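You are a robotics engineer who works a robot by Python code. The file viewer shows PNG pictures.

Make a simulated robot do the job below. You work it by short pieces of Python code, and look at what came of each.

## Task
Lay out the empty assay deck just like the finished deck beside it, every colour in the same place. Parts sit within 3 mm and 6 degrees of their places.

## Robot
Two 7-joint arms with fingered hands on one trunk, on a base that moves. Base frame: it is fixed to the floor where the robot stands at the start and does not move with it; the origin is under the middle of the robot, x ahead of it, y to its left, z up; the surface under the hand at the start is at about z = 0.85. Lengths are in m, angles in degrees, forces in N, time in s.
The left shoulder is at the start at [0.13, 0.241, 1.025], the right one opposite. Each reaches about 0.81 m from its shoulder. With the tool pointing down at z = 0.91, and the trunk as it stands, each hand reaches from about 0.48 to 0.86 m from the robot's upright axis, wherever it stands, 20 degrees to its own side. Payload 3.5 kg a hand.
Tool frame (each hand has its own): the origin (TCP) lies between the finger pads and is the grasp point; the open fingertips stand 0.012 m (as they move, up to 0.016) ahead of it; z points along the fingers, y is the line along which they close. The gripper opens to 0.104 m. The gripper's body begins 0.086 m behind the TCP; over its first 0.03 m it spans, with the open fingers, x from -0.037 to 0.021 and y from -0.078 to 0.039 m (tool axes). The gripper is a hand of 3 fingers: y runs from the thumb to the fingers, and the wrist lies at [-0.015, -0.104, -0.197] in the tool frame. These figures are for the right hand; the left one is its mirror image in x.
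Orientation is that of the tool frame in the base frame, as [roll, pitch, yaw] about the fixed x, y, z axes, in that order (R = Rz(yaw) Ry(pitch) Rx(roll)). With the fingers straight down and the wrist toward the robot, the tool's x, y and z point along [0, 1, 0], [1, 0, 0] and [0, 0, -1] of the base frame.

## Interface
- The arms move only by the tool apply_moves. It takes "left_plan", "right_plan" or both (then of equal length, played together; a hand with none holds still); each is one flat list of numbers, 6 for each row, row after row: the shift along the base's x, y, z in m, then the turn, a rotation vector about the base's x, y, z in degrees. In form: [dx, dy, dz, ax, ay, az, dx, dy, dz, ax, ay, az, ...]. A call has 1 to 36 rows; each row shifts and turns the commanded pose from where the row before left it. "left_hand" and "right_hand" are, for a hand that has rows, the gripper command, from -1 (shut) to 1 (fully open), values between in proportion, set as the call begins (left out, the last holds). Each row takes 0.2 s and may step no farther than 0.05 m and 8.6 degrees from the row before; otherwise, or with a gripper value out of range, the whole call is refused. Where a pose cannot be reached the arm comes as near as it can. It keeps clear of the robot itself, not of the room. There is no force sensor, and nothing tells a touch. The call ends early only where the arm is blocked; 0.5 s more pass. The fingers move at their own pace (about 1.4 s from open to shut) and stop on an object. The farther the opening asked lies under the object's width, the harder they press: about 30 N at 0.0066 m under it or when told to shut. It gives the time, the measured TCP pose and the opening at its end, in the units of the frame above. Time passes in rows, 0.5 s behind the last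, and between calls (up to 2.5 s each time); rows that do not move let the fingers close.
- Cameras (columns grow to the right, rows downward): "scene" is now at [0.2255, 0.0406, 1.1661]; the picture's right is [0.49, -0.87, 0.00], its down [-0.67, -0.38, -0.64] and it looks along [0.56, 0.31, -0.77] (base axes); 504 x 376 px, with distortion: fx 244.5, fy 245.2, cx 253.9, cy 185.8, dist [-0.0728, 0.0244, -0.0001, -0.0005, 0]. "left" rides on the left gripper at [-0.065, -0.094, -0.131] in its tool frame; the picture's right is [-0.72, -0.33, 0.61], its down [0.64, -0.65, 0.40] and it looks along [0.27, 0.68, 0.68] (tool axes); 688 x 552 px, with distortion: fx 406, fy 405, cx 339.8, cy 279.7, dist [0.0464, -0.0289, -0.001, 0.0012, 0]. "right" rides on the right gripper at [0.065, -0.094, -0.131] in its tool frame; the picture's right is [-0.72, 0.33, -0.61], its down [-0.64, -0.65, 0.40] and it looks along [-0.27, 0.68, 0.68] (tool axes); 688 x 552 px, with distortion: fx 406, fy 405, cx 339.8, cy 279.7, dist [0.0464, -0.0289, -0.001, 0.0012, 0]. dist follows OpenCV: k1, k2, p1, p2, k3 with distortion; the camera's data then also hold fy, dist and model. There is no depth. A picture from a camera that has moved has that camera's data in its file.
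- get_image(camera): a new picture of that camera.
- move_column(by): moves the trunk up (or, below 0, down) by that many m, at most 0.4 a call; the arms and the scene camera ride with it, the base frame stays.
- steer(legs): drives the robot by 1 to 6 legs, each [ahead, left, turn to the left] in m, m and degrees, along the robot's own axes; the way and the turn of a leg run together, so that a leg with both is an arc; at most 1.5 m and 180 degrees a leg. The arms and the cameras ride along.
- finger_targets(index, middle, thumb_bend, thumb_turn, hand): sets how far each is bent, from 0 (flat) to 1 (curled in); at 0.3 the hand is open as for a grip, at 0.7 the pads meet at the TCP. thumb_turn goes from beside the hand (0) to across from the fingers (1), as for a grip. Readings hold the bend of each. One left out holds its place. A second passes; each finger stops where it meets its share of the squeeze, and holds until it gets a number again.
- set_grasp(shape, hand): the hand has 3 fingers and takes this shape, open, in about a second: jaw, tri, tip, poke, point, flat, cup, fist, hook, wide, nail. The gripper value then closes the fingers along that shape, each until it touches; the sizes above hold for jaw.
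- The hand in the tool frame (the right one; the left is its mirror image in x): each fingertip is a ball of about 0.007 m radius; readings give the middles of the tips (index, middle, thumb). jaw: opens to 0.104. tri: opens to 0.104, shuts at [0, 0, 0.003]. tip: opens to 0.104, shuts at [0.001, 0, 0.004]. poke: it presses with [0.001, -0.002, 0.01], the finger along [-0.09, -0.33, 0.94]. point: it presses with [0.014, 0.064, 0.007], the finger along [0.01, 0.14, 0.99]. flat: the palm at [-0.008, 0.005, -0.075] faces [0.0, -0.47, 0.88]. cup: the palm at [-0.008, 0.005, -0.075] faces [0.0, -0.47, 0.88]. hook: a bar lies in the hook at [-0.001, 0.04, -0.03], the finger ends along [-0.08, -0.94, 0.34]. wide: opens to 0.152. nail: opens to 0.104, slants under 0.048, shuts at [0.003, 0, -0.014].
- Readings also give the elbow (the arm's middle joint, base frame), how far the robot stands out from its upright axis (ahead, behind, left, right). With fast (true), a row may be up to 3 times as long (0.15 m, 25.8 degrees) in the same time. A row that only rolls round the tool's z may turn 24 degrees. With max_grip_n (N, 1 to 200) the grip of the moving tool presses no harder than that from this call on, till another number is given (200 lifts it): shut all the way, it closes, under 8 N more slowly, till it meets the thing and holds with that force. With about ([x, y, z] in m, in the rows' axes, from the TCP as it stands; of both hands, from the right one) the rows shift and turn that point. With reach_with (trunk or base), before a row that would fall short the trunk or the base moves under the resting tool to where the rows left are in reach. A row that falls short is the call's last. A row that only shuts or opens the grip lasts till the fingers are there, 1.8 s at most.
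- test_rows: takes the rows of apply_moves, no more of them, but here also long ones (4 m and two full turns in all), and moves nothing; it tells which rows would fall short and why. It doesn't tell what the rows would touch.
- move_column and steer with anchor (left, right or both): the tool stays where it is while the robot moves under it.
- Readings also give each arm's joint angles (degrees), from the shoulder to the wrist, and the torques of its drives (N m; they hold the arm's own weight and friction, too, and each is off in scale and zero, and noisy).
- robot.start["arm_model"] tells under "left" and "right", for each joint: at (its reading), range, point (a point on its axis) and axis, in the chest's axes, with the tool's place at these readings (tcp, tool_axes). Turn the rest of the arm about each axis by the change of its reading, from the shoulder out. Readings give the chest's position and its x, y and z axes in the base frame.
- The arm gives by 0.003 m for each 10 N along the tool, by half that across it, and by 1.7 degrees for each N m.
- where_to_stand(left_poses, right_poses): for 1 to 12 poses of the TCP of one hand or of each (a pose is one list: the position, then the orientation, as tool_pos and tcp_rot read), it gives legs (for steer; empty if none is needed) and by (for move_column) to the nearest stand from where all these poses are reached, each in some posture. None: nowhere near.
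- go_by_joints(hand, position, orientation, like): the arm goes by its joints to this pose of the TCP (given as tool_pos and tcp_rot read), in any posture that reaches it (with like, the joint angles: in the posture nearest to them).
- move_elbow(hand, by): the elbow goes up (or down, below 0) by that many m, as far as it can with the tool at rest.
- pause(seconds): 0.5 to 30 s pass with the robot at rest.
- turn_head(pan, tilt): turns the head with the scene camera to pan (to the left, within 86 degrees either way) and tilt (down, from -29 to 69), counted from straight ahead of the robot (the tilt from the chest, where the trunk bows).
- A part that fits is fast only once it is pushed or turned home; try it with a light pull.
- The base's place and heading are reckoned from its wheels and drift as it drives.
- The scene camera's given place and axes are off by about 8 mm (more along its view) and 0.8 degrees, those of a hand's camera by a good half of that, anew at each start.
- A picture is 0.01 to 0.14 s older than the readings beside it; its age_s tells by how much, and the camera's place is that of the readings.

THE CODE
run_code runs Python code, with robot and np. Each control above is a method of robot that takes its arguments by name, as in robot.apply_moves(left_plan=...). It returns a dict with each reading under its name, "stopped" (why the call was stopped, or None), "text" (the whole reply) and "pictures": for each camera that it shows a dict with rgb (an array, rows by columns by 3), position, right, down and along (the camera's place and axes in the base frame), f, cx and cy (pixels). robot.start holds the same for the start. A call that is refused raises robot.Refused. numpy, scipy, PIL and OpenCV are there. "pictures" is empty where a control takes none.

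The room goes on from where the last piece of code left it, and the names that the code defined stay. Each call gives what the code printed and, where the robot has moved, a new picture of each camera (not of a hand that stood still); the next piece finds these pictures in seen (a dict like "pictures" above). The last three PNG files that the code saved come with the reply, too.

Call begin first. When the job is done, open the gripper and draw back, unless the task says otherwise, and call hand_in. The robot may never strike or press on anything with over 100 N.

Request:
begin()

```text
The code runs in /workdir/runs/start0.
time_s: 0.0
left_tool_pos: [0.3606, 0.4377, 1.1569]
left_tcp_rot: [-180.0, -0.1, 90.1]
left_grip_width: 0.1038
left_shape: jaw
left_bend: [0.3, 0.3, 0.3, 0.97]
left_fingertips: [[-0.0062, 0.0585, 0.0035], [0.0108, 0.0591, 0.0043], [-0.0003, -0.0589, 0.002]]
left_joint angles: [38.6, 105.0, 40.4, 101.8, 109.9, -109.1, 22.5]
left_joint torques: [2.58, 9.04, 3.66, -1.39, -0.22, 0.52, 0.08]
left_elbow: [0.1171, 0.5269, 1.122]
right_tool_pos: [0.472, 0.0246, 1.1813]
right_tcp_rot: [180.0, 0.0, 90.1]
right_grip_width: 0.1038
right_shape: jaw
right_bend: [0.3, 0.3, 0.3, 0.97]
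right_fingertips: [[0.006, 0.0581, 0.0029], [-0.0114, 0.059, 0.0045], [0.0, -0.059, 0.0028]]
right_joint angles: [147.5, 2.1, -65.2, 75.5, -94.0, 114.7, -106.9]
right_joint torques: [10.37, 3.21, 4.18, -2.42, -0.59, -0.2, 0.01]
right_elbow: [0.3544, -0.2249, 1.2265]
trunk travel left (down, up): [-0.125, 0.629]
robot x, y, heading: [0.0022, -0.0011, -0.0]
stands out: [0.548, 0.24, 0.594, 0.305]
chest position: [0.1111, 0.0013, 1.0317]
chest axes: [[0.9513, 0.0, -0.3082], [0.0, 1.0, 0.0], [0.3082, 0.0, 0.9513]]
head pan, tilt: [29.2, 50.5]
at 0 s; pictures: scene, right, left
```

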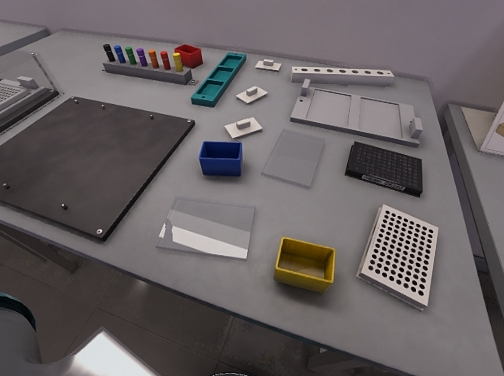

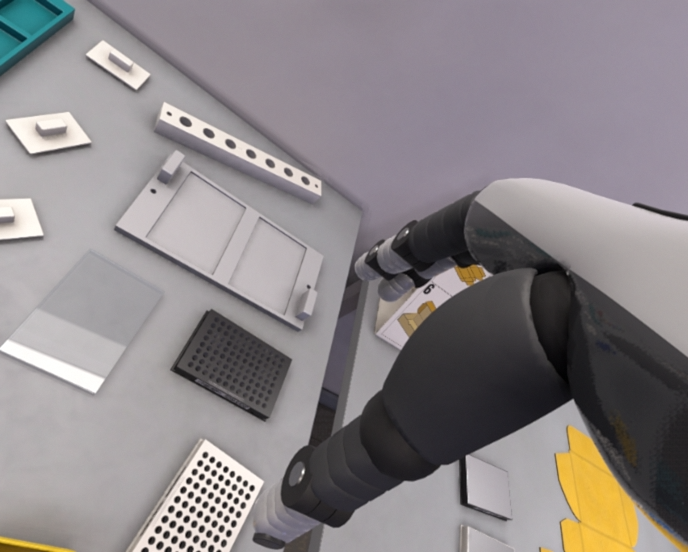

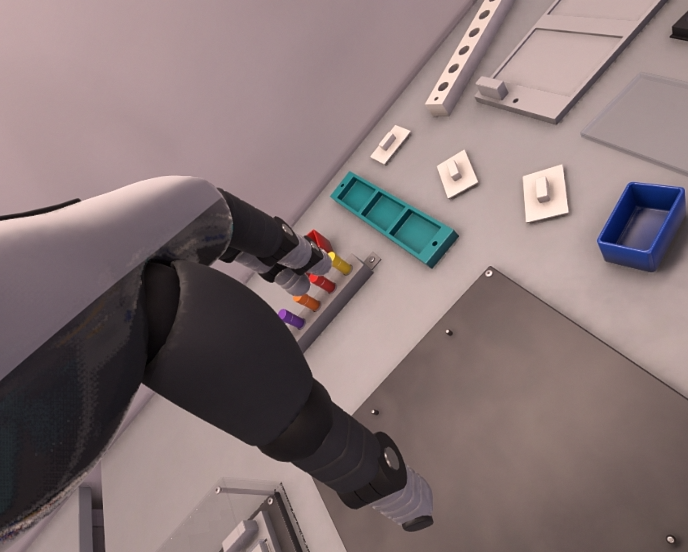

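```python
import cv2, json
from PIL import Image
print(robot.start.keys())
print({k:v for k,v in robot.start['pictures']['scene'].items() if k!='rgb'})
print(robot.start['arm_model'])
LOG=[]
def save(p,name,s=2):
    im=Image.fromarray(np.asarray(p['rgb']).astype(np.uint8))
    im=im.resize((im.width*s,im.height*s),Image.LANCZOS); im.save(name)
S0=robot.start['pictures']
save(S0['scene'],'s0.png',3)
r=robot.turn_head(pan=60,tilt=45)
print(r['text'])
S1=r['pictures']
print(S1.keys())
```

```text
dict_keys(['stopped', 'text', 'time_s', 'left_tool_pos', 'left_tcp_rot', 'left_grip_width', 'left_shape', 'left_bend', 'left_fingertips', 'left_joint angles', 'left_joint torques', 'left_elbow', 'right_tool_pos', 'right_tcp_rot', 'right_grip_width', 'right_shape', 'right_bend', 'right_fingertips', 'right_joint angles', 'right_joint torques', 'right_elbow', 'trunk travel left (down, up)', 'robot x, y, heading', 'stands out', 'chest position', 'chest axes', 'head pan, tilt', 'pictures', 'arm_model'])
{'position': array([0.2255, 0.0406, 1.1661]), 'right': array([ 0.4878, -0.8729,  0.    ]), 'down': array([-0.6734, -0.3763, -0.6363]), 'along': array([ 0.5554,  0.3104, -0.7715]), 'f': 244.5, 'cx': 253.9, 'cy': 185.8, 'fy': 245.2, 'dist': array([-0.0728,  0.0244, -0.0001, -0.0005,  0.    ]), 'model': 'radial', 'age_s': 0.024}
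{'left': {'at': [38.55, 104.99, 40.37, 101.77, 109.88, -109.06, 22.46], 'range': [[-66.0, 170.0], [-23.0, 147.0], [-147.0, 147.0], [2.0, 144.0], [-164.0, 164.0], [-115.0, 115.0], [-172.0, 172.0]], 'point': [[0.02, 0.1735, 0.0], [0.02, 0.2405, 0.0], [0.0054, 0.3279, 0.0183], [-0.0227, 0.527, 0.0887], [-0.0051, 0.5211, 0.1805], [0.0392, 0.4527, 0.3513], [0.0843, 0.4527, 0.3197]], 'axis': [[0.0, -1.0, 0.0], [0.782, 0.0, 0.6233], [0.1612, -0.966, -0.2023], [0.9652, 0.197, -0.1718], [-0.2344, 0.361, -0.9026], [-0.2193, -0.9242, -0.3127], [-0.8186, -0.0001, 0.5743]], 'slides': [False, False, False, False, False, False, False], 'tcp': [0.1994, 0.4376, 0.1959], 'tool_axes': [[-0.0002, 1.0, -0.0002], [0.9513, 0.0002, 0.3082], [0.3082, -0.0001, -0.9513]]}, 'right': {'at': [147.45, 2.14, -65.23, 75.52, -93.96, 114.68, -106.94], 'range': [[-66.0, 170.0], [-23.0, 147.0], [-147.0, 147.0], [2.0, 144.0], [-164.0, 164.0], [-115.0, 115.0], [-172.0, 172.0]], 'point': [[0.02, -0.1735, 0.0], [0.02, -0.2405, 0.0], [0.0687, -0.2439, 0.0762], [0.1725, -0.2257, 0.2613], [0.173, -0.1559, 0.3236], [0.1371, 0.0087, 0.4101], [0.1821, 0.0087, 0.3785]], 'axis': [[0.0, -1.0, 0.0], [0.8429, 0.0, -0.538], [0.5377, -0.0374, 0.8423], [-0.7738, -0.4186, 0.4753], [-0.1898, 0.8692, 0.4565], [-0.5493, 0.2914, -0.7832], [0.8187, 0.0001, -0.5742]], 'slides': [False, False, False, False, False, False, False], 'tcp': [0.2972, 0.0238, 0.2546], 'tool_axes': [[-0.0001, 1.0, 0.0], [0.9513, 0.0001, 0.3083], [0.3083, 0.0001, -0.9513]]}}
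time_s: 1.4
left_tool_pos: [0.3606, 0.4378, 1.1569]
left_tcp_rot: [-180.0, -0.1, 90.1]
left_grip_width: 0.1038
left_shape: jaw
left_bend: [0.3, 0.3, 0.3, 0.97]
left_fingertips: [[-0.0062, 0.0585, 0.0035], [0.0108, 0.0591, 0.0043], [-0.0003, -0.0589, 0.002]]
left_joint angles: [38.6, 105.0, 40.4, 101.8, 109.9, -109.1, 22.5]
left_joint torques: [2.67, 8.94, 3.59, -1.39, -0.22, 0.5, 0.09]
left_elbow: [0.1171, 0.5269, 1.122]
right_tool_pos: [0.472, 0.0246, 1.1813]
right_tcp_rot: [180.0, 0.0, 90.1]
right_grip_width: 0.1038
right_shape: jaw
right_bend: [0.3, 0.3, 0.3, 0.97]
right_fingertips: [[0.006, 0.0581, 0.0029], [-0.0114, 0.059, 0.0045], [0.0, -0.059, 0.0028]]
right_joint angles: [147.4, 2.1, -65.2, 75.5, -94.0, 114.7, -106.9]
right_joint torques: [10.83, 3.31, 4.09, -2.22, -0.65, -0.19, -0.01]
right_elbow: [0.3544, -0.2249, 1.2265]
trunk travel left (down, up): [-0.125, 0.629]
robot x, y, heading: [0.0022, -0.0011, -0.0]
stands out: [0.548, 0.24, 0.594, 0.305]
chest position: [0.1111, 0.0013, 1.0317]
chest axes: [[0.9513, 0.0, -0.3083], [0.0, 1.0, 0.0], [0.3083, 0.0, 0.9513]]
head pan, tilt: [60.0, 45.0]
dict_keys([])
at 1 s; pictures: scene, s0.png
```

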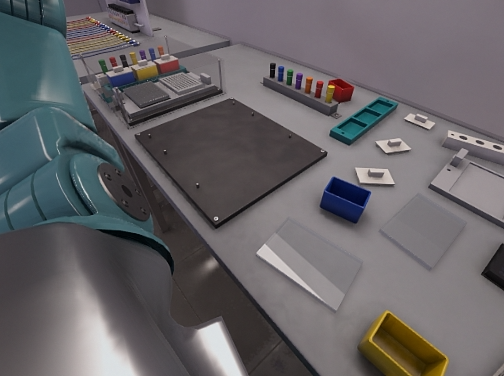

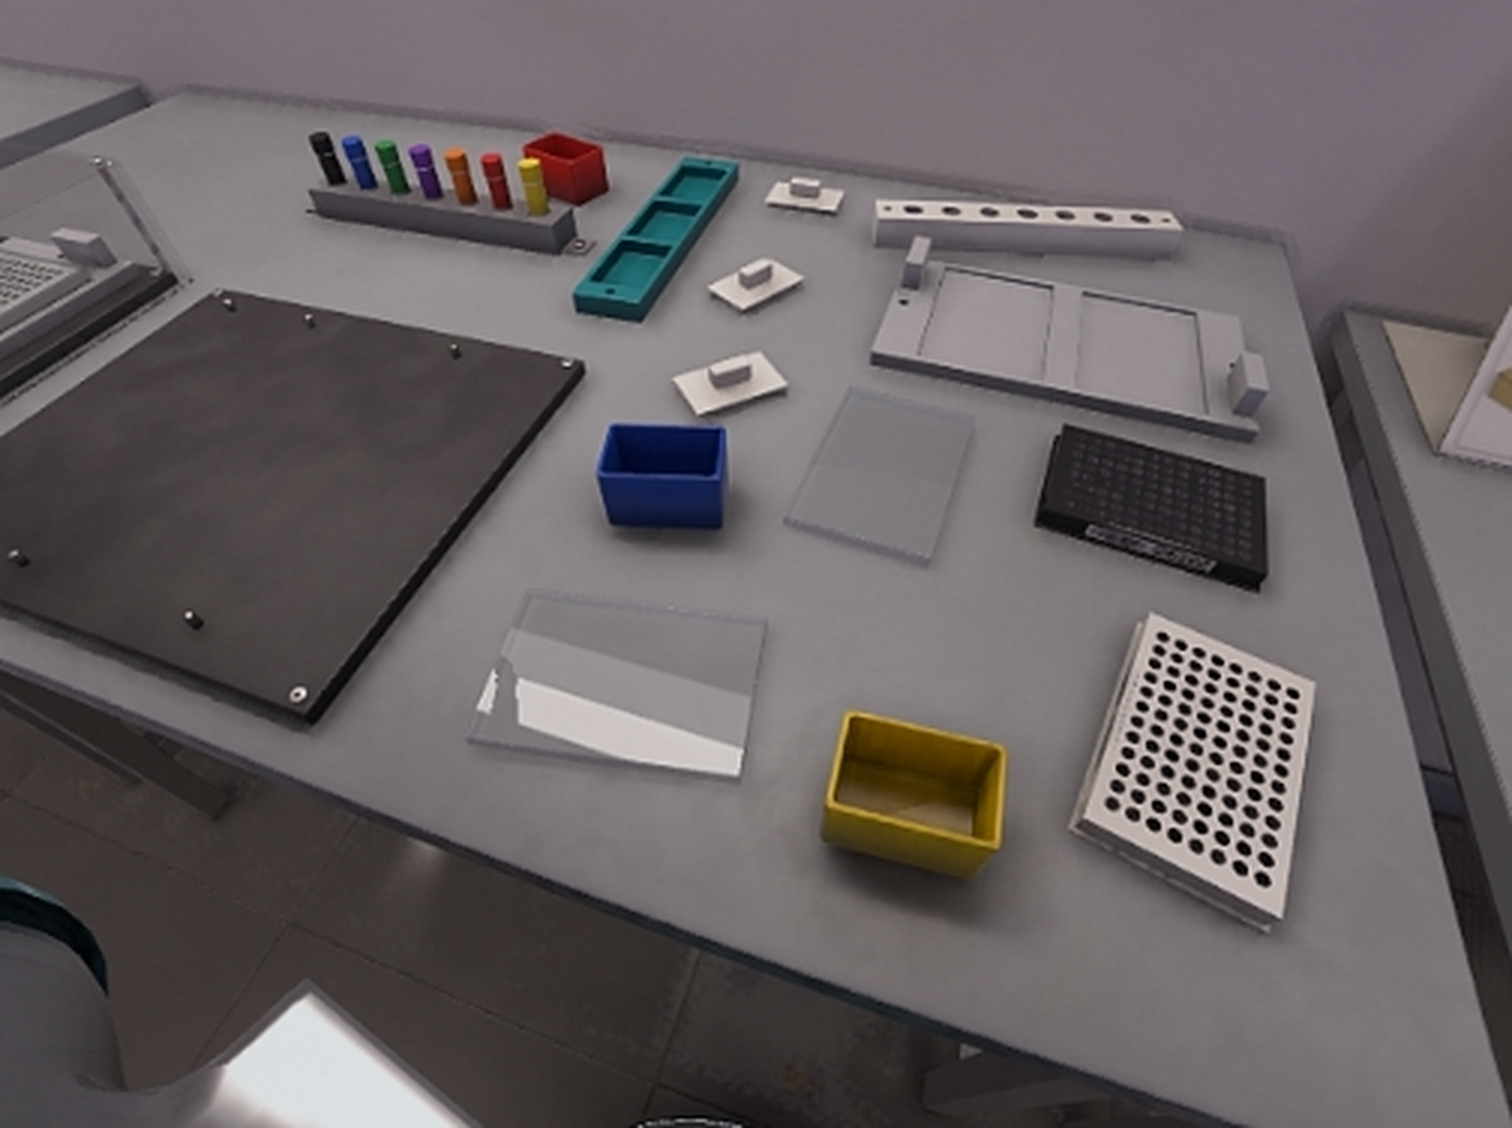

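```python
from scipy.spatial.transform import Rotation as Rot
def KD(p):
    K=np.array([[p['f'],0,p['cx']],[0,p.get('fy',p['f']),p['cy']],[0,0,1.]]); return K,np.array(p['dist'],float)
def camR(p):
    R=np.array([p['right'],p['down'],p['along']],float).T
    u,s,vt=np.linalg.svd(R); return u@vt
def ray(p,uv):
    K,D=KD(p); uv=np.array(uv,float).reshape(-1,1,2)
    n=cv2.undistortPointsIter(uv,K,D,None,None,(cv2.TERM_CRITERIA_COUNT|cv2.TERM_CRITERIA_EPS,50,1e-9)).reshape(-1,2)
    d=np.c_[n,np.ones(len(n))]@camR(p).T
    return d/np.linalg.norm(d,axis=1)[:,None]
def hit(p,uv,z):
    d=ray(p,uv); o=np.array(p['position']); t=(z-o[2])/d[:,2]
    return o+d*t[:,None]
def proj(p,X):
    K,D=KD(p); X=np.array(X,float).reshape(-1,3)
    c=(X-np.array(p['position']))@camR(p)
    x=c[:,0]/c[:,2]; y=c[:,1]/c[:,2]; r2=x*x+y*y
    k=1+D[0]*r2+D[1]*r2*r2
    xd=x*k+2*D[2]*x*y+D[3]*(r2+2*x*x); yd=y*k+D[2]*(r2+2*y*y)+2*D[3]*x*y
    uv=np.c_[K[0,0]*xd+K[0,2],K[1,1]*yd+K[1,2]]
    uv[(c[:,2]<=0.01)|(r2>2.2)]=-1e4
    return uv
def ortho(p,x0,x1,y0,y1,z,res=0.001,grid=0.05):
    # up=+x, left=+y
    xs=np.arange(x1,x0,-res); ys=np.arange(y1,y0,-res)
    X,Y=np.meshgrid(xs,ys,indexing='ij')
    uv=proj(p,np.c_[X.ravel(),Y.ravel(),np.full(X.size,z)]).astype(np.float32)
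    im=cv2.remap(np.asarray(p['rgb']).astype(np.uint8),uv[:,0].reshape(X.shape),uv[:,1].reshape(X.shape),cv2.INTER_CUBIC)
    if grid:
        for gx in np.arange(np.ceil(x0/grid)*grid,x1,grid):
            r=int(round((x1-gx)/res)); 
            cv2.putText(im,'%.3f'%gx,(0,r-2),0,0.4,(255,255,0),1)
            for gy in np.arange(np.ceil(y0/grid)*grid,y1,grid):
                c=int(round((y1-gy)/res)); cv2.drawMarker(im,(c,r),(0,255,0),cv2.MARKER_CROSS,7,1)
        for gy in np.arange(np.ceil(y0/grid)*grid,y1,grid):
            c=int(round((y1-gy)/res)); cv2.putText(im,'%.3f'%gy,(c-15,12),0,0.4,(255,255,0),1)
    return im
def sv(im,name): Image.fromarray(im).save(name)
S1=seen['scene']
sv(ortho(S0['scene'],0.1,1.1,-0.4,1.0,0.85,grid=0.1),'o0.png')
sv(ortho(S1,0.0,1.1,-0.1,1.4,0.85,grid=0.1),'o1.png')
save(S1,'s1.png',3)
```

```text
at 1 s; pictures: o0.png, o1.png, s1.png
```

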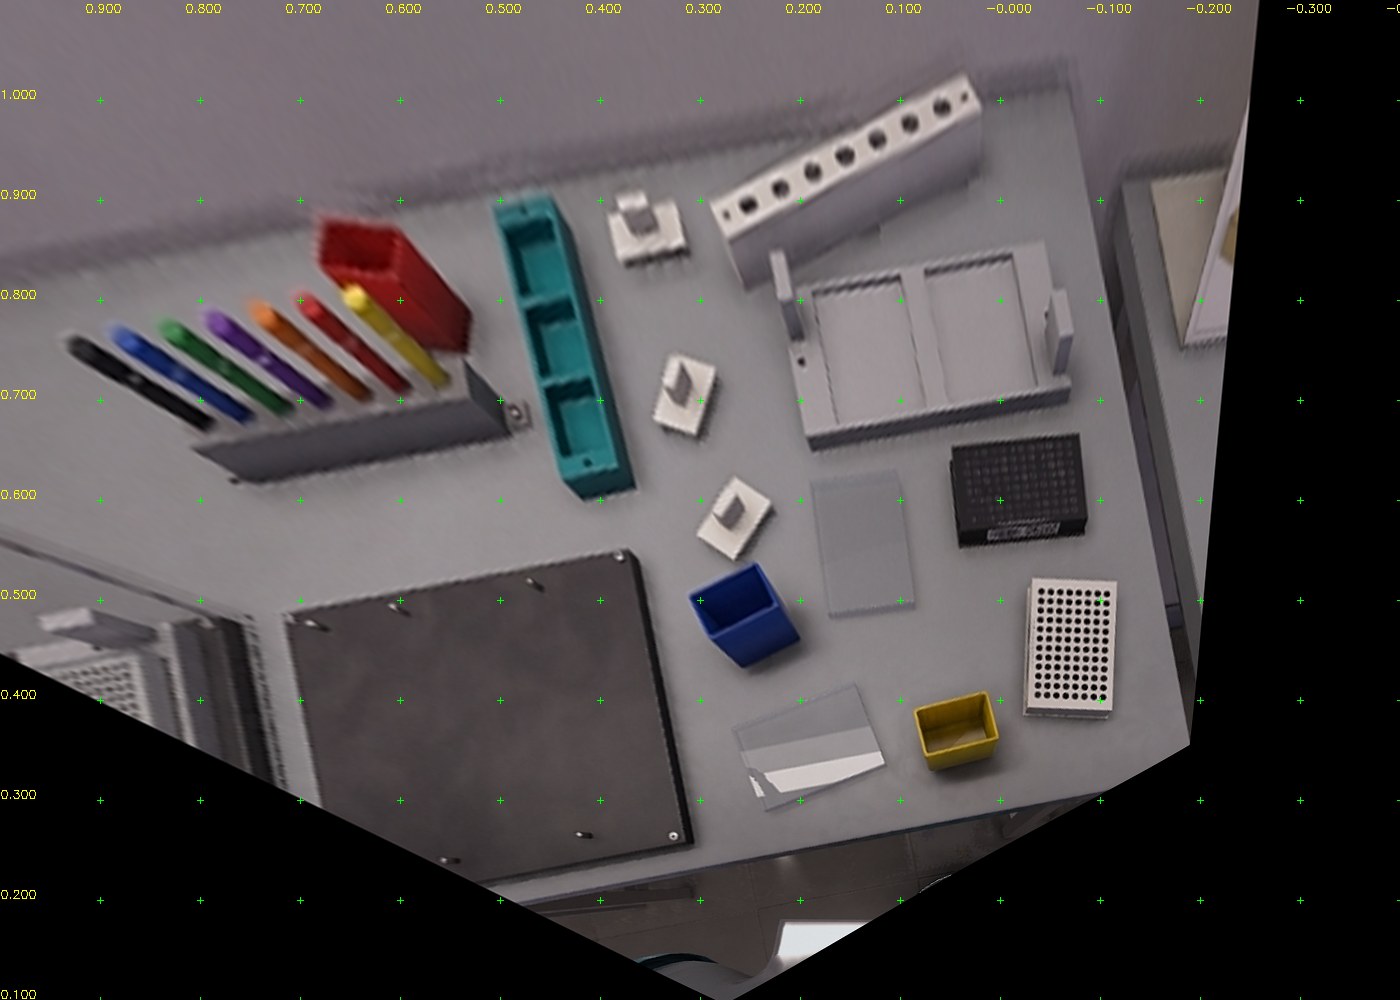

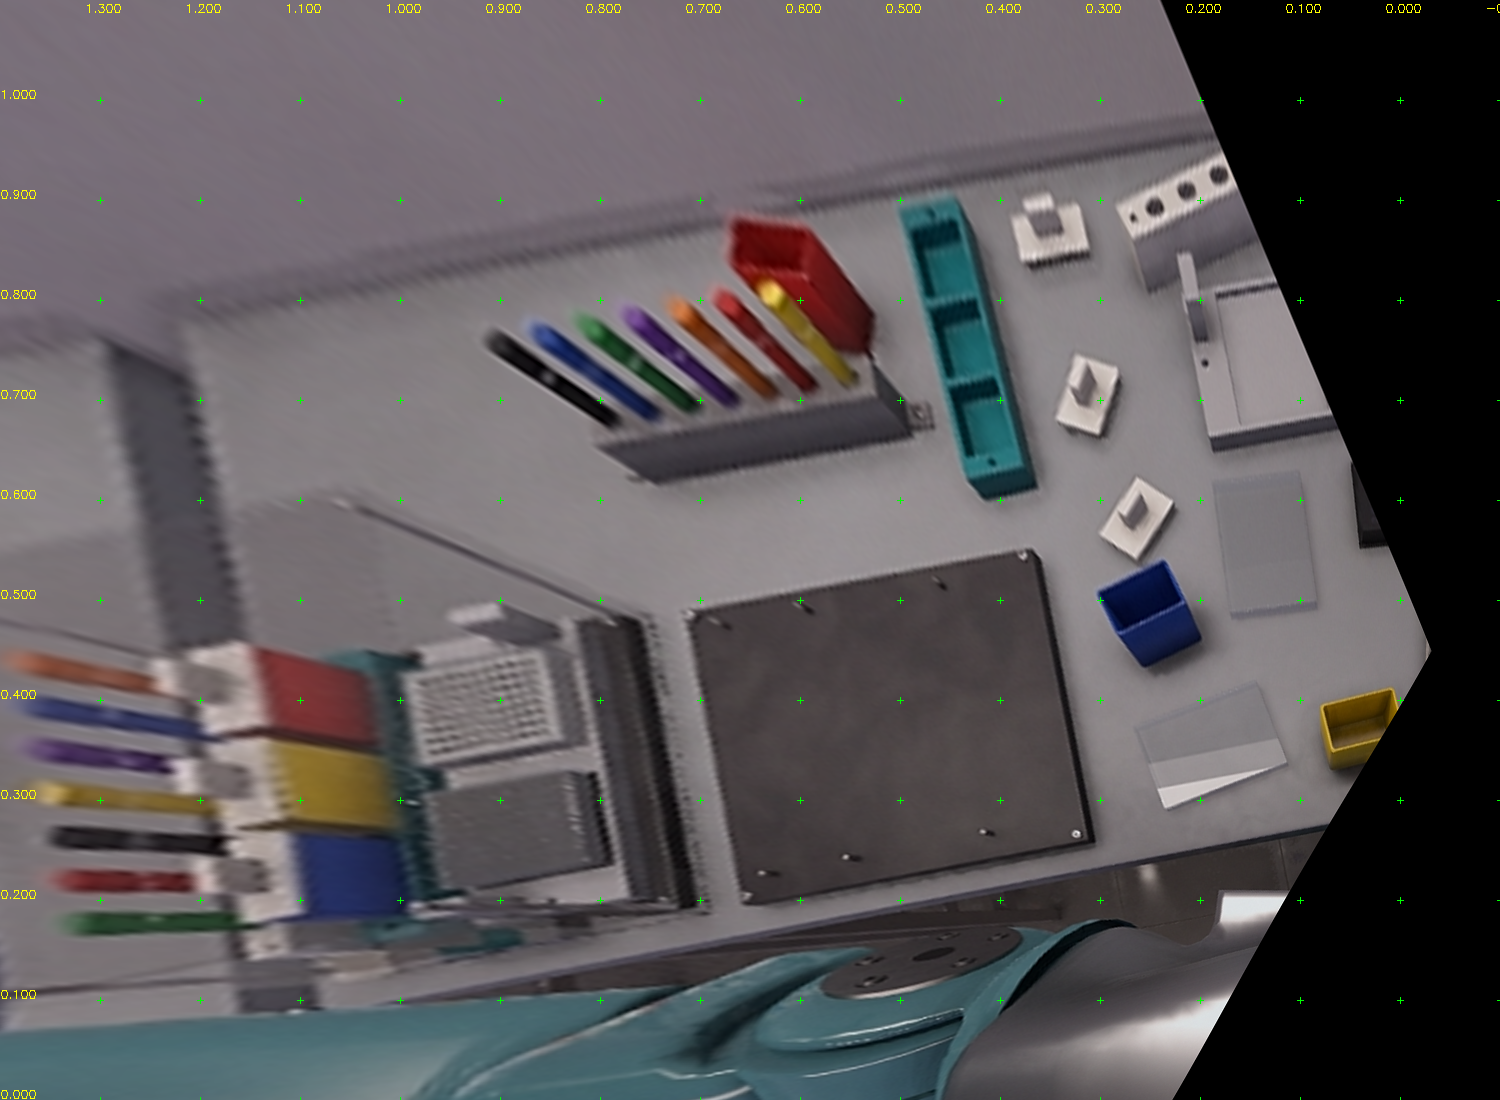

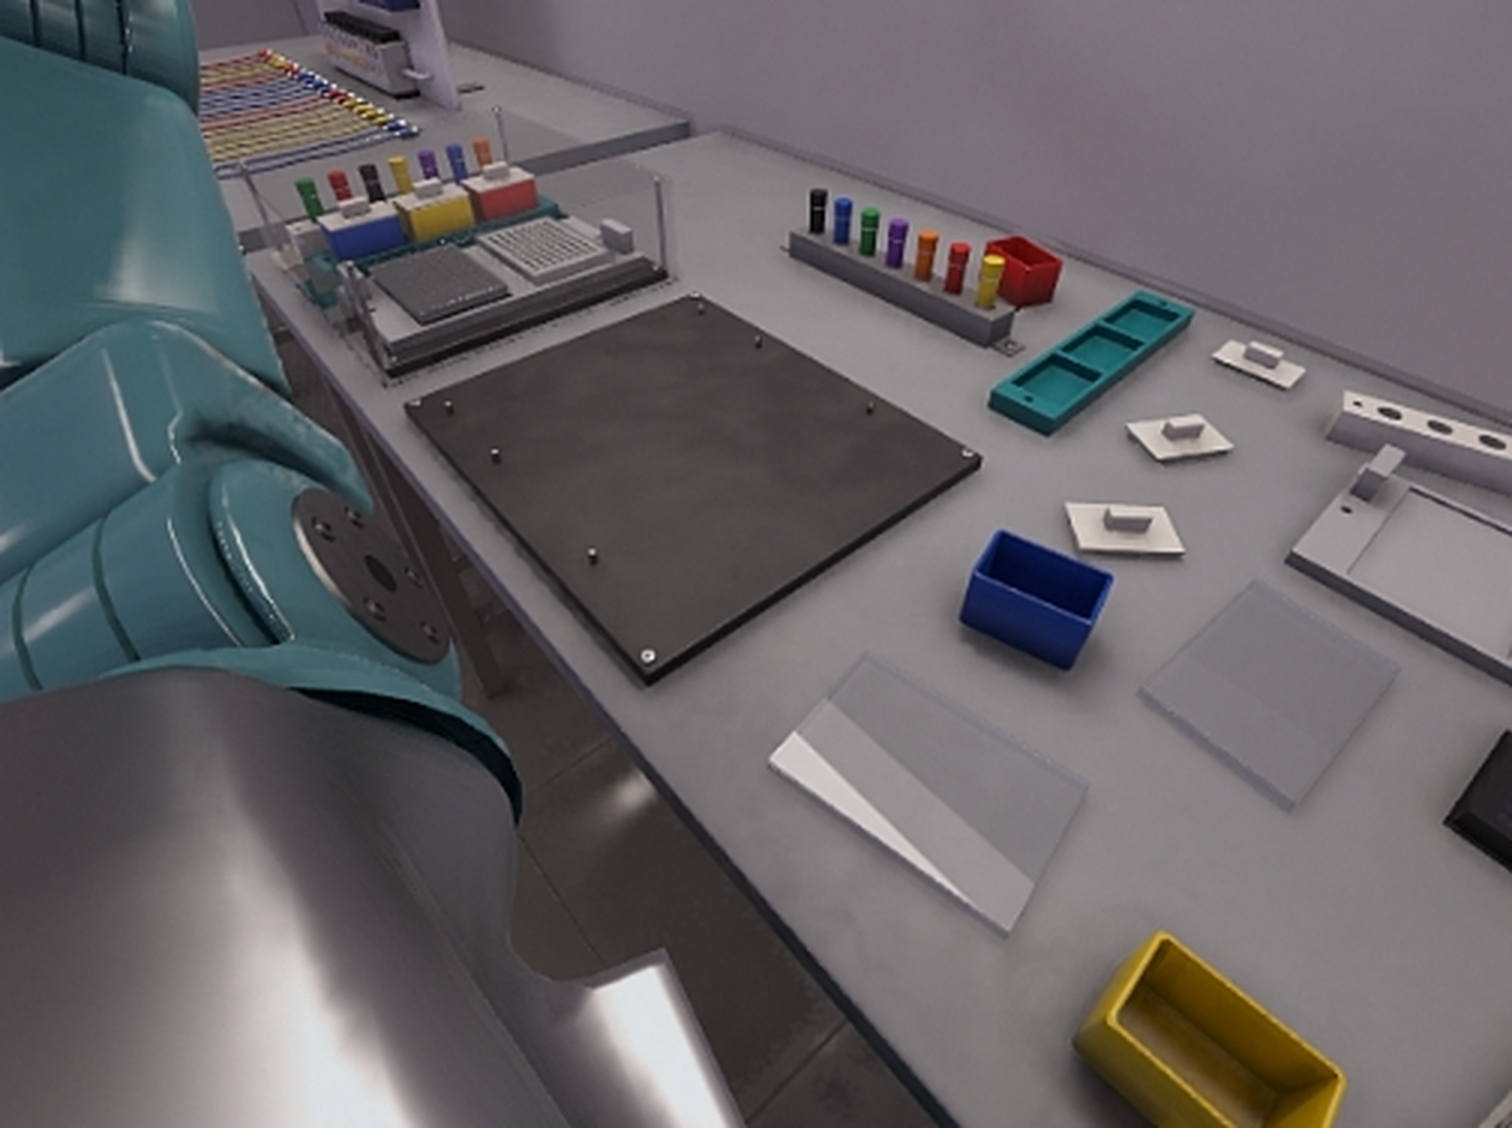

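```python
import time, os
print(os.cpu_count())
t=time.time()
r=robot.move_column(by=0.2)
print(r['text']); print(time.time()-t)
r=robot.turn_head(pan=0,tilt=69)
a=robot.get_image(camera='scene'); print(a.keys())
save(a['pictures']['scene'],'a.png',2)
r=robot.turn_head(pan=50,tilt=55)
print(time.time()-t)
```

```text
2
time_s: 4.3
left_tool_pos: [0.3623, 0.4388, 1.3542]
left_tcp_rot: [179.8, -0.1, 89.9]
left_grip_width: 0.1038
left_shape: jaw
left_bend: [0.3, 0.3, 0.3, 0.97]
left_fingertips: [[-0.0062, 0.0585, 0.0035], [0.0108, 0.0591, 0.0043], [-0.0003, -0.0589, 0.002]]
left_joint angles: [21.6, 116.5, 26.5, 95.0, 114.5, -90.2, 16.0]
left_joint torques: [3.88, 9.36, 5.26, -2.17, -0.05, 0.44, 0.06]
left_elbow: [0.0434, 0.5036, 1.3751]
right_tool_pos: [0.4732, 0.0227, 1.3805]
right_tcp_rot: [-180.0, -0.3, 90.0]
right_grip_width: 0.1038
right_shape: jaw
right_bend: [0.3, 0.3, 0.3, 0.97]
right_fingertips: [[0.006, 0.0581, 0.0029], [-0.0114, 0.059, 0.0045], [0.0, -0.059, 0.0028]]
right_joint angles: [137.5, 0.5, -76.8, 61.2, -92.6, 103.5, -118.9]
right_joint torques: [12.45, 3.18, 4.28, -2.44, -0.58, -0.18, 0.03]
right_elbow: [0.2827, -0.2155, 1.4339]
trunk travel left (down, up): [-0.325, 0.429]
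robot x, y, heading: [0.0023, -0.0011, -0.0]
stands out: [0.549, 0.24, 0.575, 0.298]
chest position: [0.0393, 0.0002, 1.2295]
chest axes: [[0.994, 0.0, -0.1092], [0.0, 1.0, -0.0001], [0.1092, 0.0001, 0.994]]
head pan, tilt: [60.0, 45.0]
2.972508668899536
dict_keys(['stopped', 'text', 'taken', 'pictures'])
7.6132941246032715
at 8 s; pictures: scene, right, left, a.png
```

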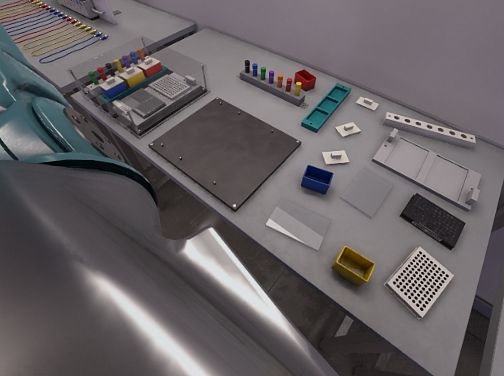

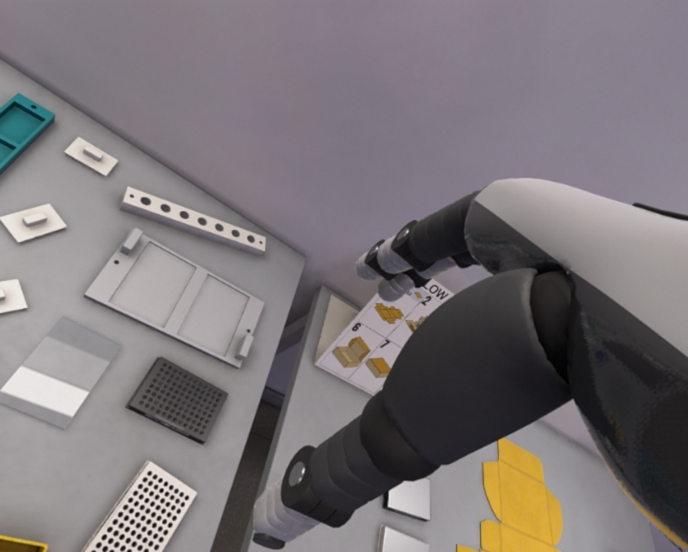

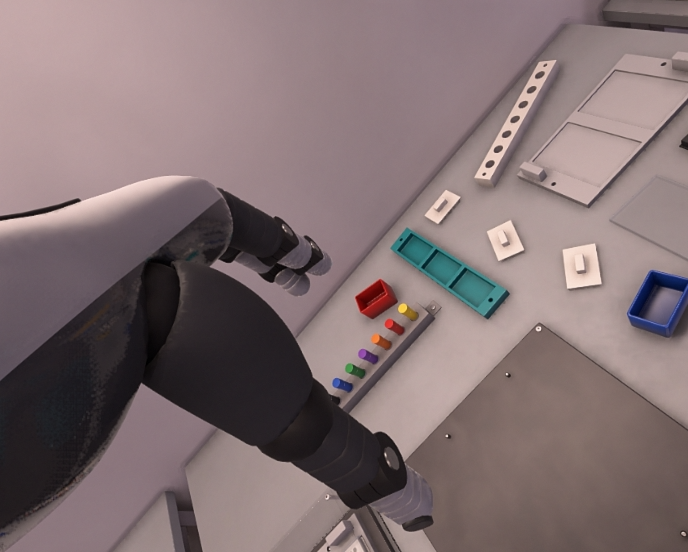

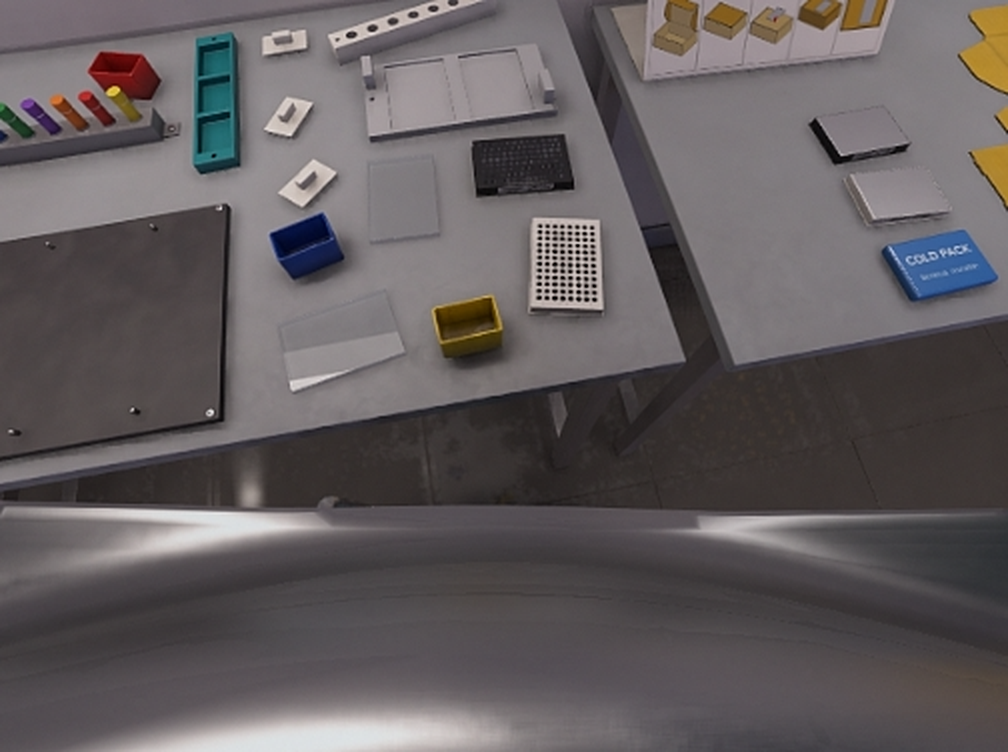

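```python
r=robot.turn_head(pan=86,tilt=30)
a=robot.get_image(camera='scene'); save(a['pictures']['scene'],'a.png',2)
r=robot.turn_head(pan=-86,tilt=40)
a=robot.get_image(camera='scene'); save(a['pictures']['scene'],'b.png',2)
r=robot.turn_head(pan=0,tilt=55)
```

```text
at 14 s; pictures: scene, a.png, b.png
```

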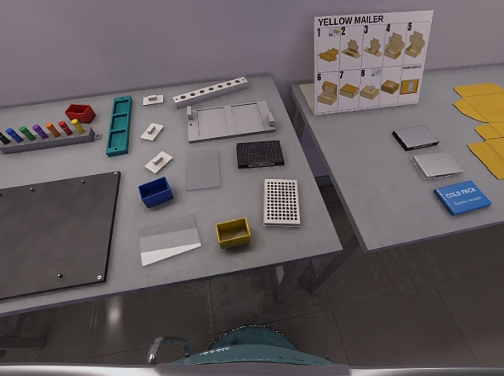

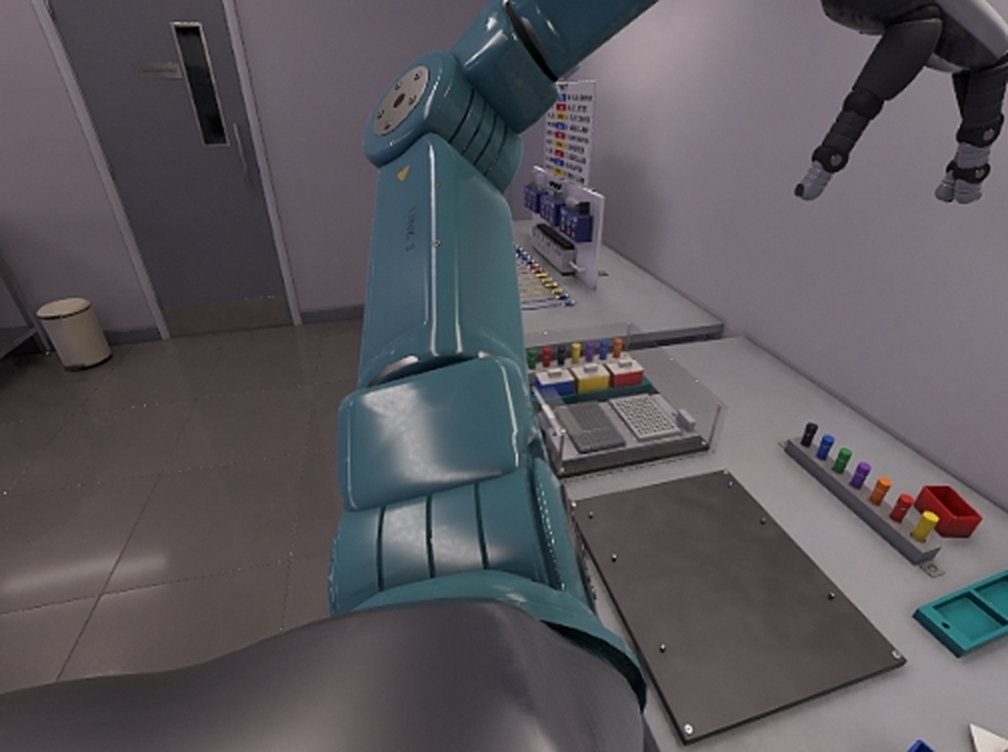

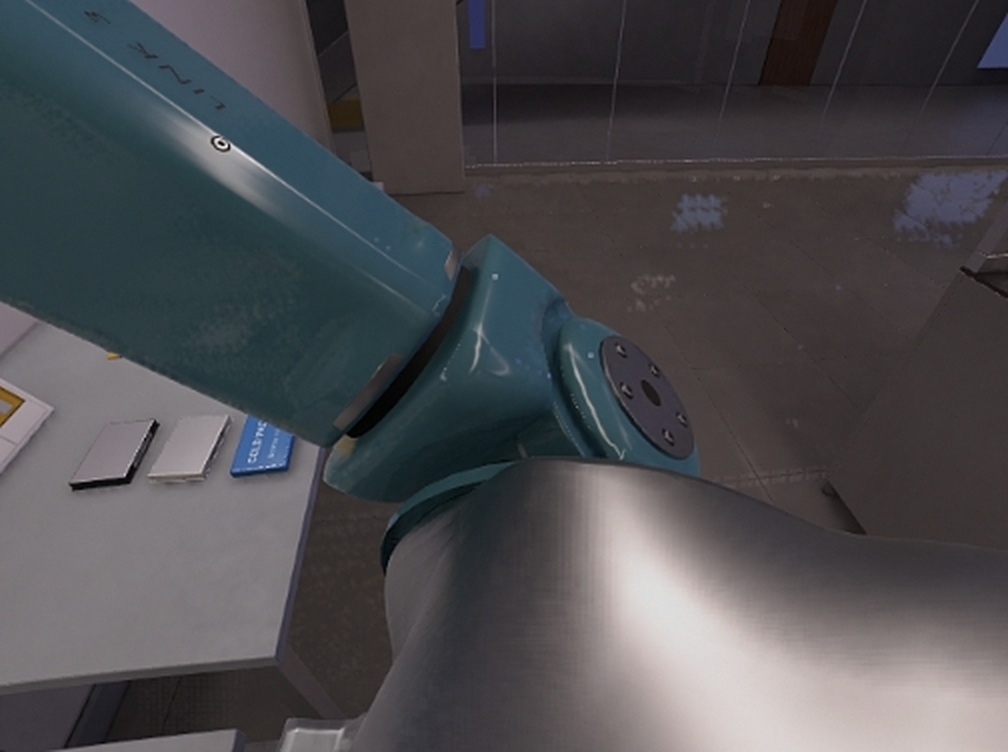

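```python
ST={}
def upd(r):
    for k,v in r.items():
        if k not in('pictures','text'): ST[k]=v
    if r.get('stopped'): print('STOPPED:',r['stopped'])
    return r
def brief():
    for h in('left','right'):
        print(h,np.round(ST[h+'_tool_pos'],4),ST[h+'_tcp_rot'],'w',ST[h+'_grip_width'],'q',ST[h+'_joint angles'])
    print('base',ST['robot x, y, heading'],'chest',ST['chest position'],ST['trunk travel left (down, up)'],'t',ST['time_s'])
upd(robot.steer(legs=[[-0.08,0,0],[0,0,10],[0,0.8,0]]))
brief()
```

```text
left [0.0608 1.3059 1.3561] [179.9, 0.0, 99.3] w 0.1038 q [21.6, 116.6, 26.6, 94.9, 114.7, -90.3, 16.0]
right [0.2378 0.9152 1.3803] [180.0, 0.1, 99.3] w 0.1038 q [137.7, 0.1, -76.9, 60.7, -92.6, 103.7, -119.3]
base [-0.2224, 0.8147, 9.4] chest [-0.1853, 0.8222, 1.2293] [-0.324, 0.43] t 19.8
at 20 s; pictures: scene, right, left
```

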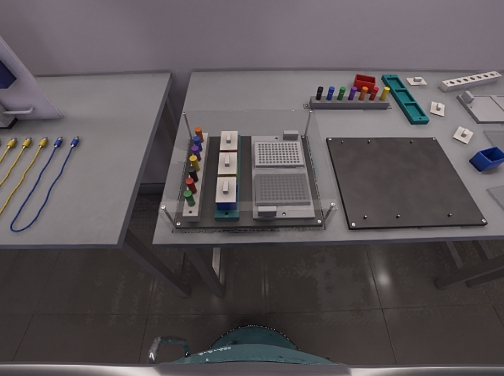

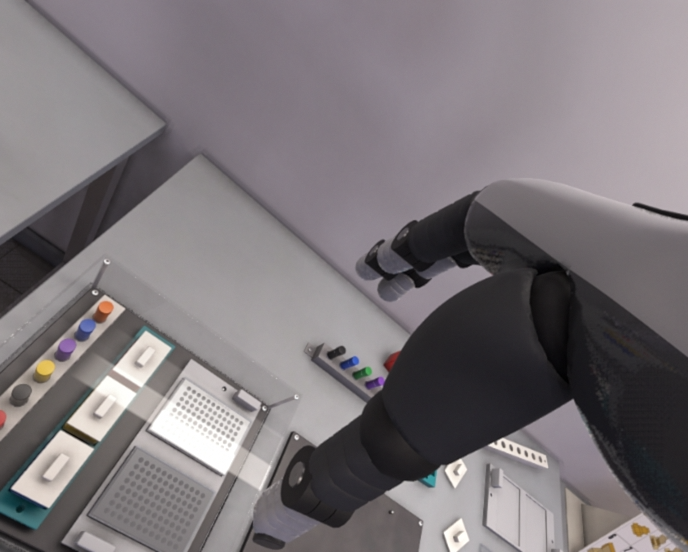

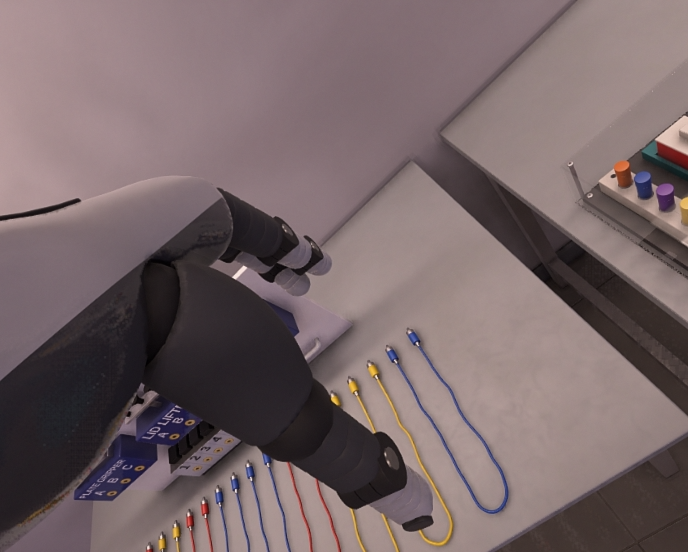

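```python
save(seen['scene'],'a.png',3)
SA=seen
AM=robot.start['arm_model']
def fk(h,q,full=False):
    m=AM[h]; T=np.eye(4); pts=[]
    Ts=[]
    for i in range(7):
        a=np.array(m['axis'][i]); a=a/np.linalg.norm(a); p=np.array(m['point'][i])
        Ts.append((T[:3,:3]@a, T[:3,:3]@p+T[:3,3]))
        R=Rot.from_rotvec(a*np.radians(q[i]-m['at'][i])).as_matrix()
        E=np.eye(4);E[:3,:3]=R;E[:3,3]=p-R@p
        T=T@E
    M=np.eye(4);M[:3,:3]=np.array(m['tool_axes']).T;M[:3,3]=m['tcp']
    return (T@M,Ts) if full else T@M
def chestT():
    T=np.eye(4);T[:3,:3]=np.array(ST['chest axes']).T;T[:3,3]=ST['chest position'];return T
def RPY(e): return Rot.from_euler('xyz',e,degrees=True).as_matrix()
def toRPY(R): return Rot.from_matrix(R).as_euler('xyz',degrees=True)
def tool(h):
    return np.array(ST[h+'_tool_pos'],float),RPY(ST[h+'_tcp_rot'])
for h in('left','right'):
    T=chestT()@fk(h,ST[h+'_joint angles']); print(T[:3,3],toRPY(T[:3,:3]),ST[h+'_tool_pos'],ST[h+'_tcp_rot'])
print(ST['chest axes'])
print({k:v for k,v in seen['right'].items() if k!='rgb'})
p,R=tool('right'); print((seen['right']['position']-p)@R, R.T@camR(seen['right']))
p,R=tool('left'); print((seen['left']['position']-p)@R, R.T@camR(seen['left']))
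import inspect
print([x for x in dir(robot) if not x.startswith('_')])
```

```text
[0.06089286 1.30617656 1.35496929] [ 1.79900526e+02 -5.83258054e-02  9.93456464e+01] [0.0608, 1.3059, 1.3561] [179.9, 0.0, 99.3]
[0.23802456 0.91616148 1.38038793] [1.79971047e+02 1.06408469e-01 9.93647360e+01] [0.2378, 0.9152, 1.3803] [180.0, 0.1, 99.3]
[[0.9808, 0.1618, -0.1087], [-0.1626, 0.9867, 0.0008], [0.1073, 0.0169, 0.9941]]
{'position': array([0.1351, 0.9635, 1.5131]), 'right': array([ 0.4368, -0.6569,  0.6146]), 'down': array([-0.5409, -0.7377, -0.404 ]), 'along': array([ 0.7188, -0.1559, -0.6775]), 'f': 406.0, 'cx': 339.8, 'cy': 279.7, 'fy': 405.0, 'dist': array([ 0.0464, -0.0289, -0.001 ,  0.0012,  0.    ]), 'model': 'radial', 'age_s': 0.044}
[ 0.06402997 -0.09354462 -0.13291196] [[-0.71990054 -0.63988861 -0.26886014]
 [ 0.3249071  -0.65298589  0.684138  ]
 [-0.61333399  0.40515675  0.67798925]]
[-0.06694237 -0.09220712 -0.12956113] [[-0.71891928  0.64049167  0.27004721]
 [-0.32474434 -0.65298964  0.68421169]
 [ 0.61456992  0.40419668  0.67744289]]
['Refused', 'start']
at 20 s; pictures: a.png
```

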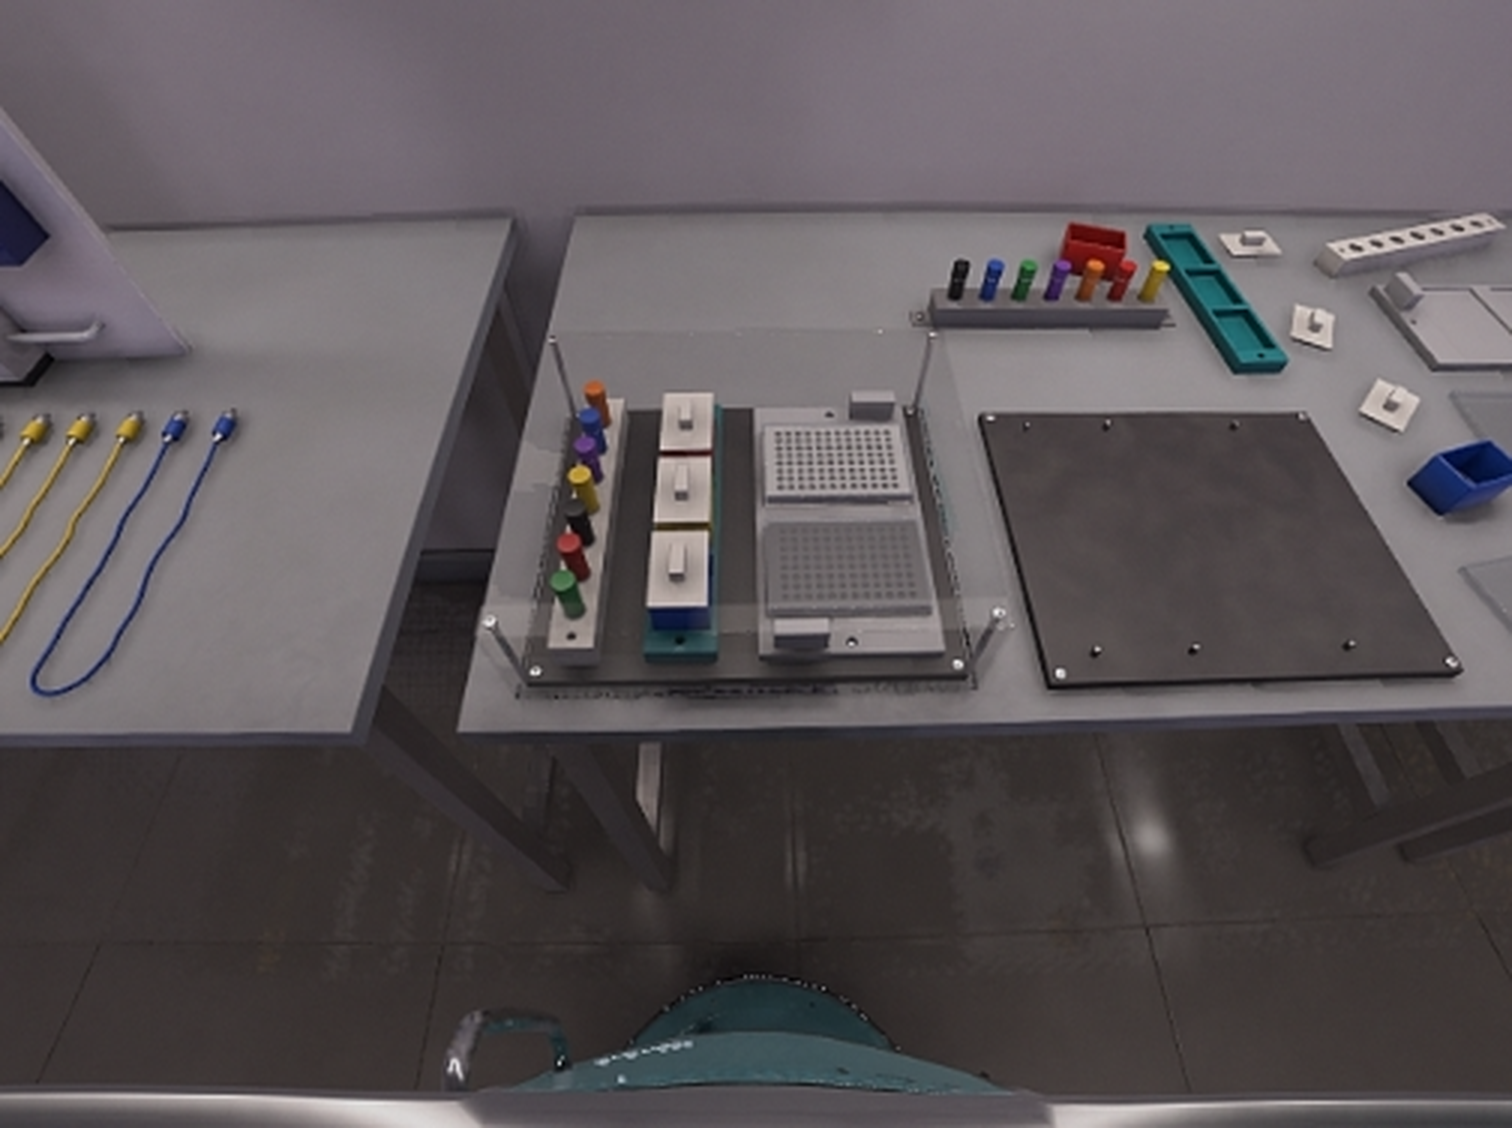

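```python
def Rz(a): return Rot.from_euler('z',a,degrees=True).as_matrix()
def Ry(a): return Rot.from_euler('y',a,degrees=True).as_matrix()
def Rx(a): return Rot.from_euler('x',a,degrees=True).as_matrix()
RD=np.array([[0,1,0],[1,0,0],[0,0,-1.]]).T
def down(yaw,pitch=0,roll=0):
    # yaw: heading of tool y; pitch>0: fingers lean forward; roll about the tool y heading
    return Rz(yaw)@Ry(-pitch)@Rx(roll)@RD
def rows_between(p0,R0,p1,R1,step=0.03,astep=6,n=None):
    d=np.array(p1)-p0; rv=np.degrees(Rot.from_matrix(R1@R0.T).as_rotvec())
    if n is None: n=max(1,int(np.ceil(max(np.linalg.norm(d)/step,np.linalg.norm(rv)/astep))))
    return [list(d/n)+list(rv/n)]*n
def play(h,rows,grip=None,**kw):
    r=None
    for i in range(0,len(rows),36):
        a={h+'_plan':[float(x) for row in rows[i:i+36] for x in row]}
        if grip is not None: a[h+'_hand']=float(grip)
        r=upd(robot.apply_moves(**a,**kw))
        if r['stopped']: break
    return r
def err(h,p1,R1):
    p,R=tool(h); return np.round((p-p1)*1000,1),np.round(np.degrees(Rot.from_matrix(R@R1.T).as_rotvec()),2)
def move(h,p1,R1=None,step=0.03,astep=6,grip=None,quiet=False,**kw):
    p0,R0=tool(h)
    if R1 is None:R1=R0
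    p1=np.array(p1,float)
    r=play(h,rows_between(p0,R0,p1,R1,step,astep),grip,**kw)
    if not quiet: print(h,'err',*err(h,p1,R1),'q',ST[h+'_joint angles'],'w',ST[h+'_grip_width'])
    return r
PICS=[]
def snap(h):
    a=robot.get_image(camera=h); p=dict(a['pictures'][h]); p['cam']=h
    if h!='scene': p['tp'],p['tR']=tool(h); p['q']=ST[h+'_joint angles']
    p['base']=list(ST['robot x, y, heading']); p['id']=len(PICS); PICS.append(p); return p
def rframe(a,l,z):
    x,y,hd=ST['robot x, y, heading']; return np.array([x,y,0])+Rz(hd)@np.array([a,l,z])
def to_r(p):
    x,y,hd=ST['robot x, y, heading']; return (np.array(p)-np.array([x,y,0]))@Rz(hd)
print(to_r(hit(SA['scene'],[(250,178)],0.87)))
hd=ST['robot x, y, heading'][2]
r=move('right',rframe(0.46,-0.08,1.17),down(hd,-20))
print(r['text'])
p=snap('right'); save(p,'a.png',2)
print((p['position']-p['tp'])@p['tR'])
```

```text
[[0.50683144 0.01001188 0.87      ]]
right err [-0.2  3.1  0.4] [ 0.03 -0.2   0.  ] q [119.8, 25.9, -89.9, 96.1, -83.9, 92.3, -109.7] w 0.1038
time_s: 21.8
left_tool_pos: [0.0619, 1.3078, 1.3563]
left_tcp_rot: [179.9, 0.0, 99.3]
left_grip_width: 0.1038
left_shape: jaw
left_bend: [0.3, 0.3, 0.3, 0.97]
left_fingertips: [[-0.0062, 0.0585, 0.0035], [0.0108, 0.0591, 0.0043], [-0.0003, -0.0589, 0.002]]
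left_joint angles: [21.6, 116.5, 26.5, 95.1, 114.6, -90.2, 16.0]
left_joint torques: [3.69, 9.15, 4.69, -2.06, -0.18, 0.51, 0.08]
left_elbow: [-0.2626, 1.3219, 1.3783]
right_tool_pos: [0.2443, 0.814, 1.1704]
right_tcp_rot: [-160.2, 0.0, 99.4]
right_grip_width: 0.1038
right_shape: jaw
right_bend: [0.3, 0.3, 0.3, 0.97]
right_fingertips: [[0.006, 0.0581, 0.0029], [-0.0114, 0.059, 0.0045], [0.0, -0.059, 0.0028]]
right_joint angles: [119.8, 25.9, -89.9, 96.1, -83.9, 92.3, -109.7]
right_joint torques: [13.98, 0.84, 6.21, -1.4, -0.4, -0.11, 0.1]
right_elbow: [0.151, 0.5302, 1.3444]
right joints allow a turn about the tool's z of: [90.0, -60.0]
trunk travel left (down, up): [-0.324, 0.43]
robot x, y, heading: [-0.2225, 0.8151, 9.4]
stands out: [0.546, 0.24, 0.575, 0.405]
chest position: [-0.186, 0.8226, 1.2305]
chest axes: [[0.9809, 0.1618, -0.1078], [-0.1627, 0.9867, 0.0], [0.1063, 0.0175, 0.9942]]
head pan, tilt: [-0.1, 55.1]
[ 0.06462692 -0.09405118 -0.1318353 ]
at 22 s; pictures: scene, right, a.png
```

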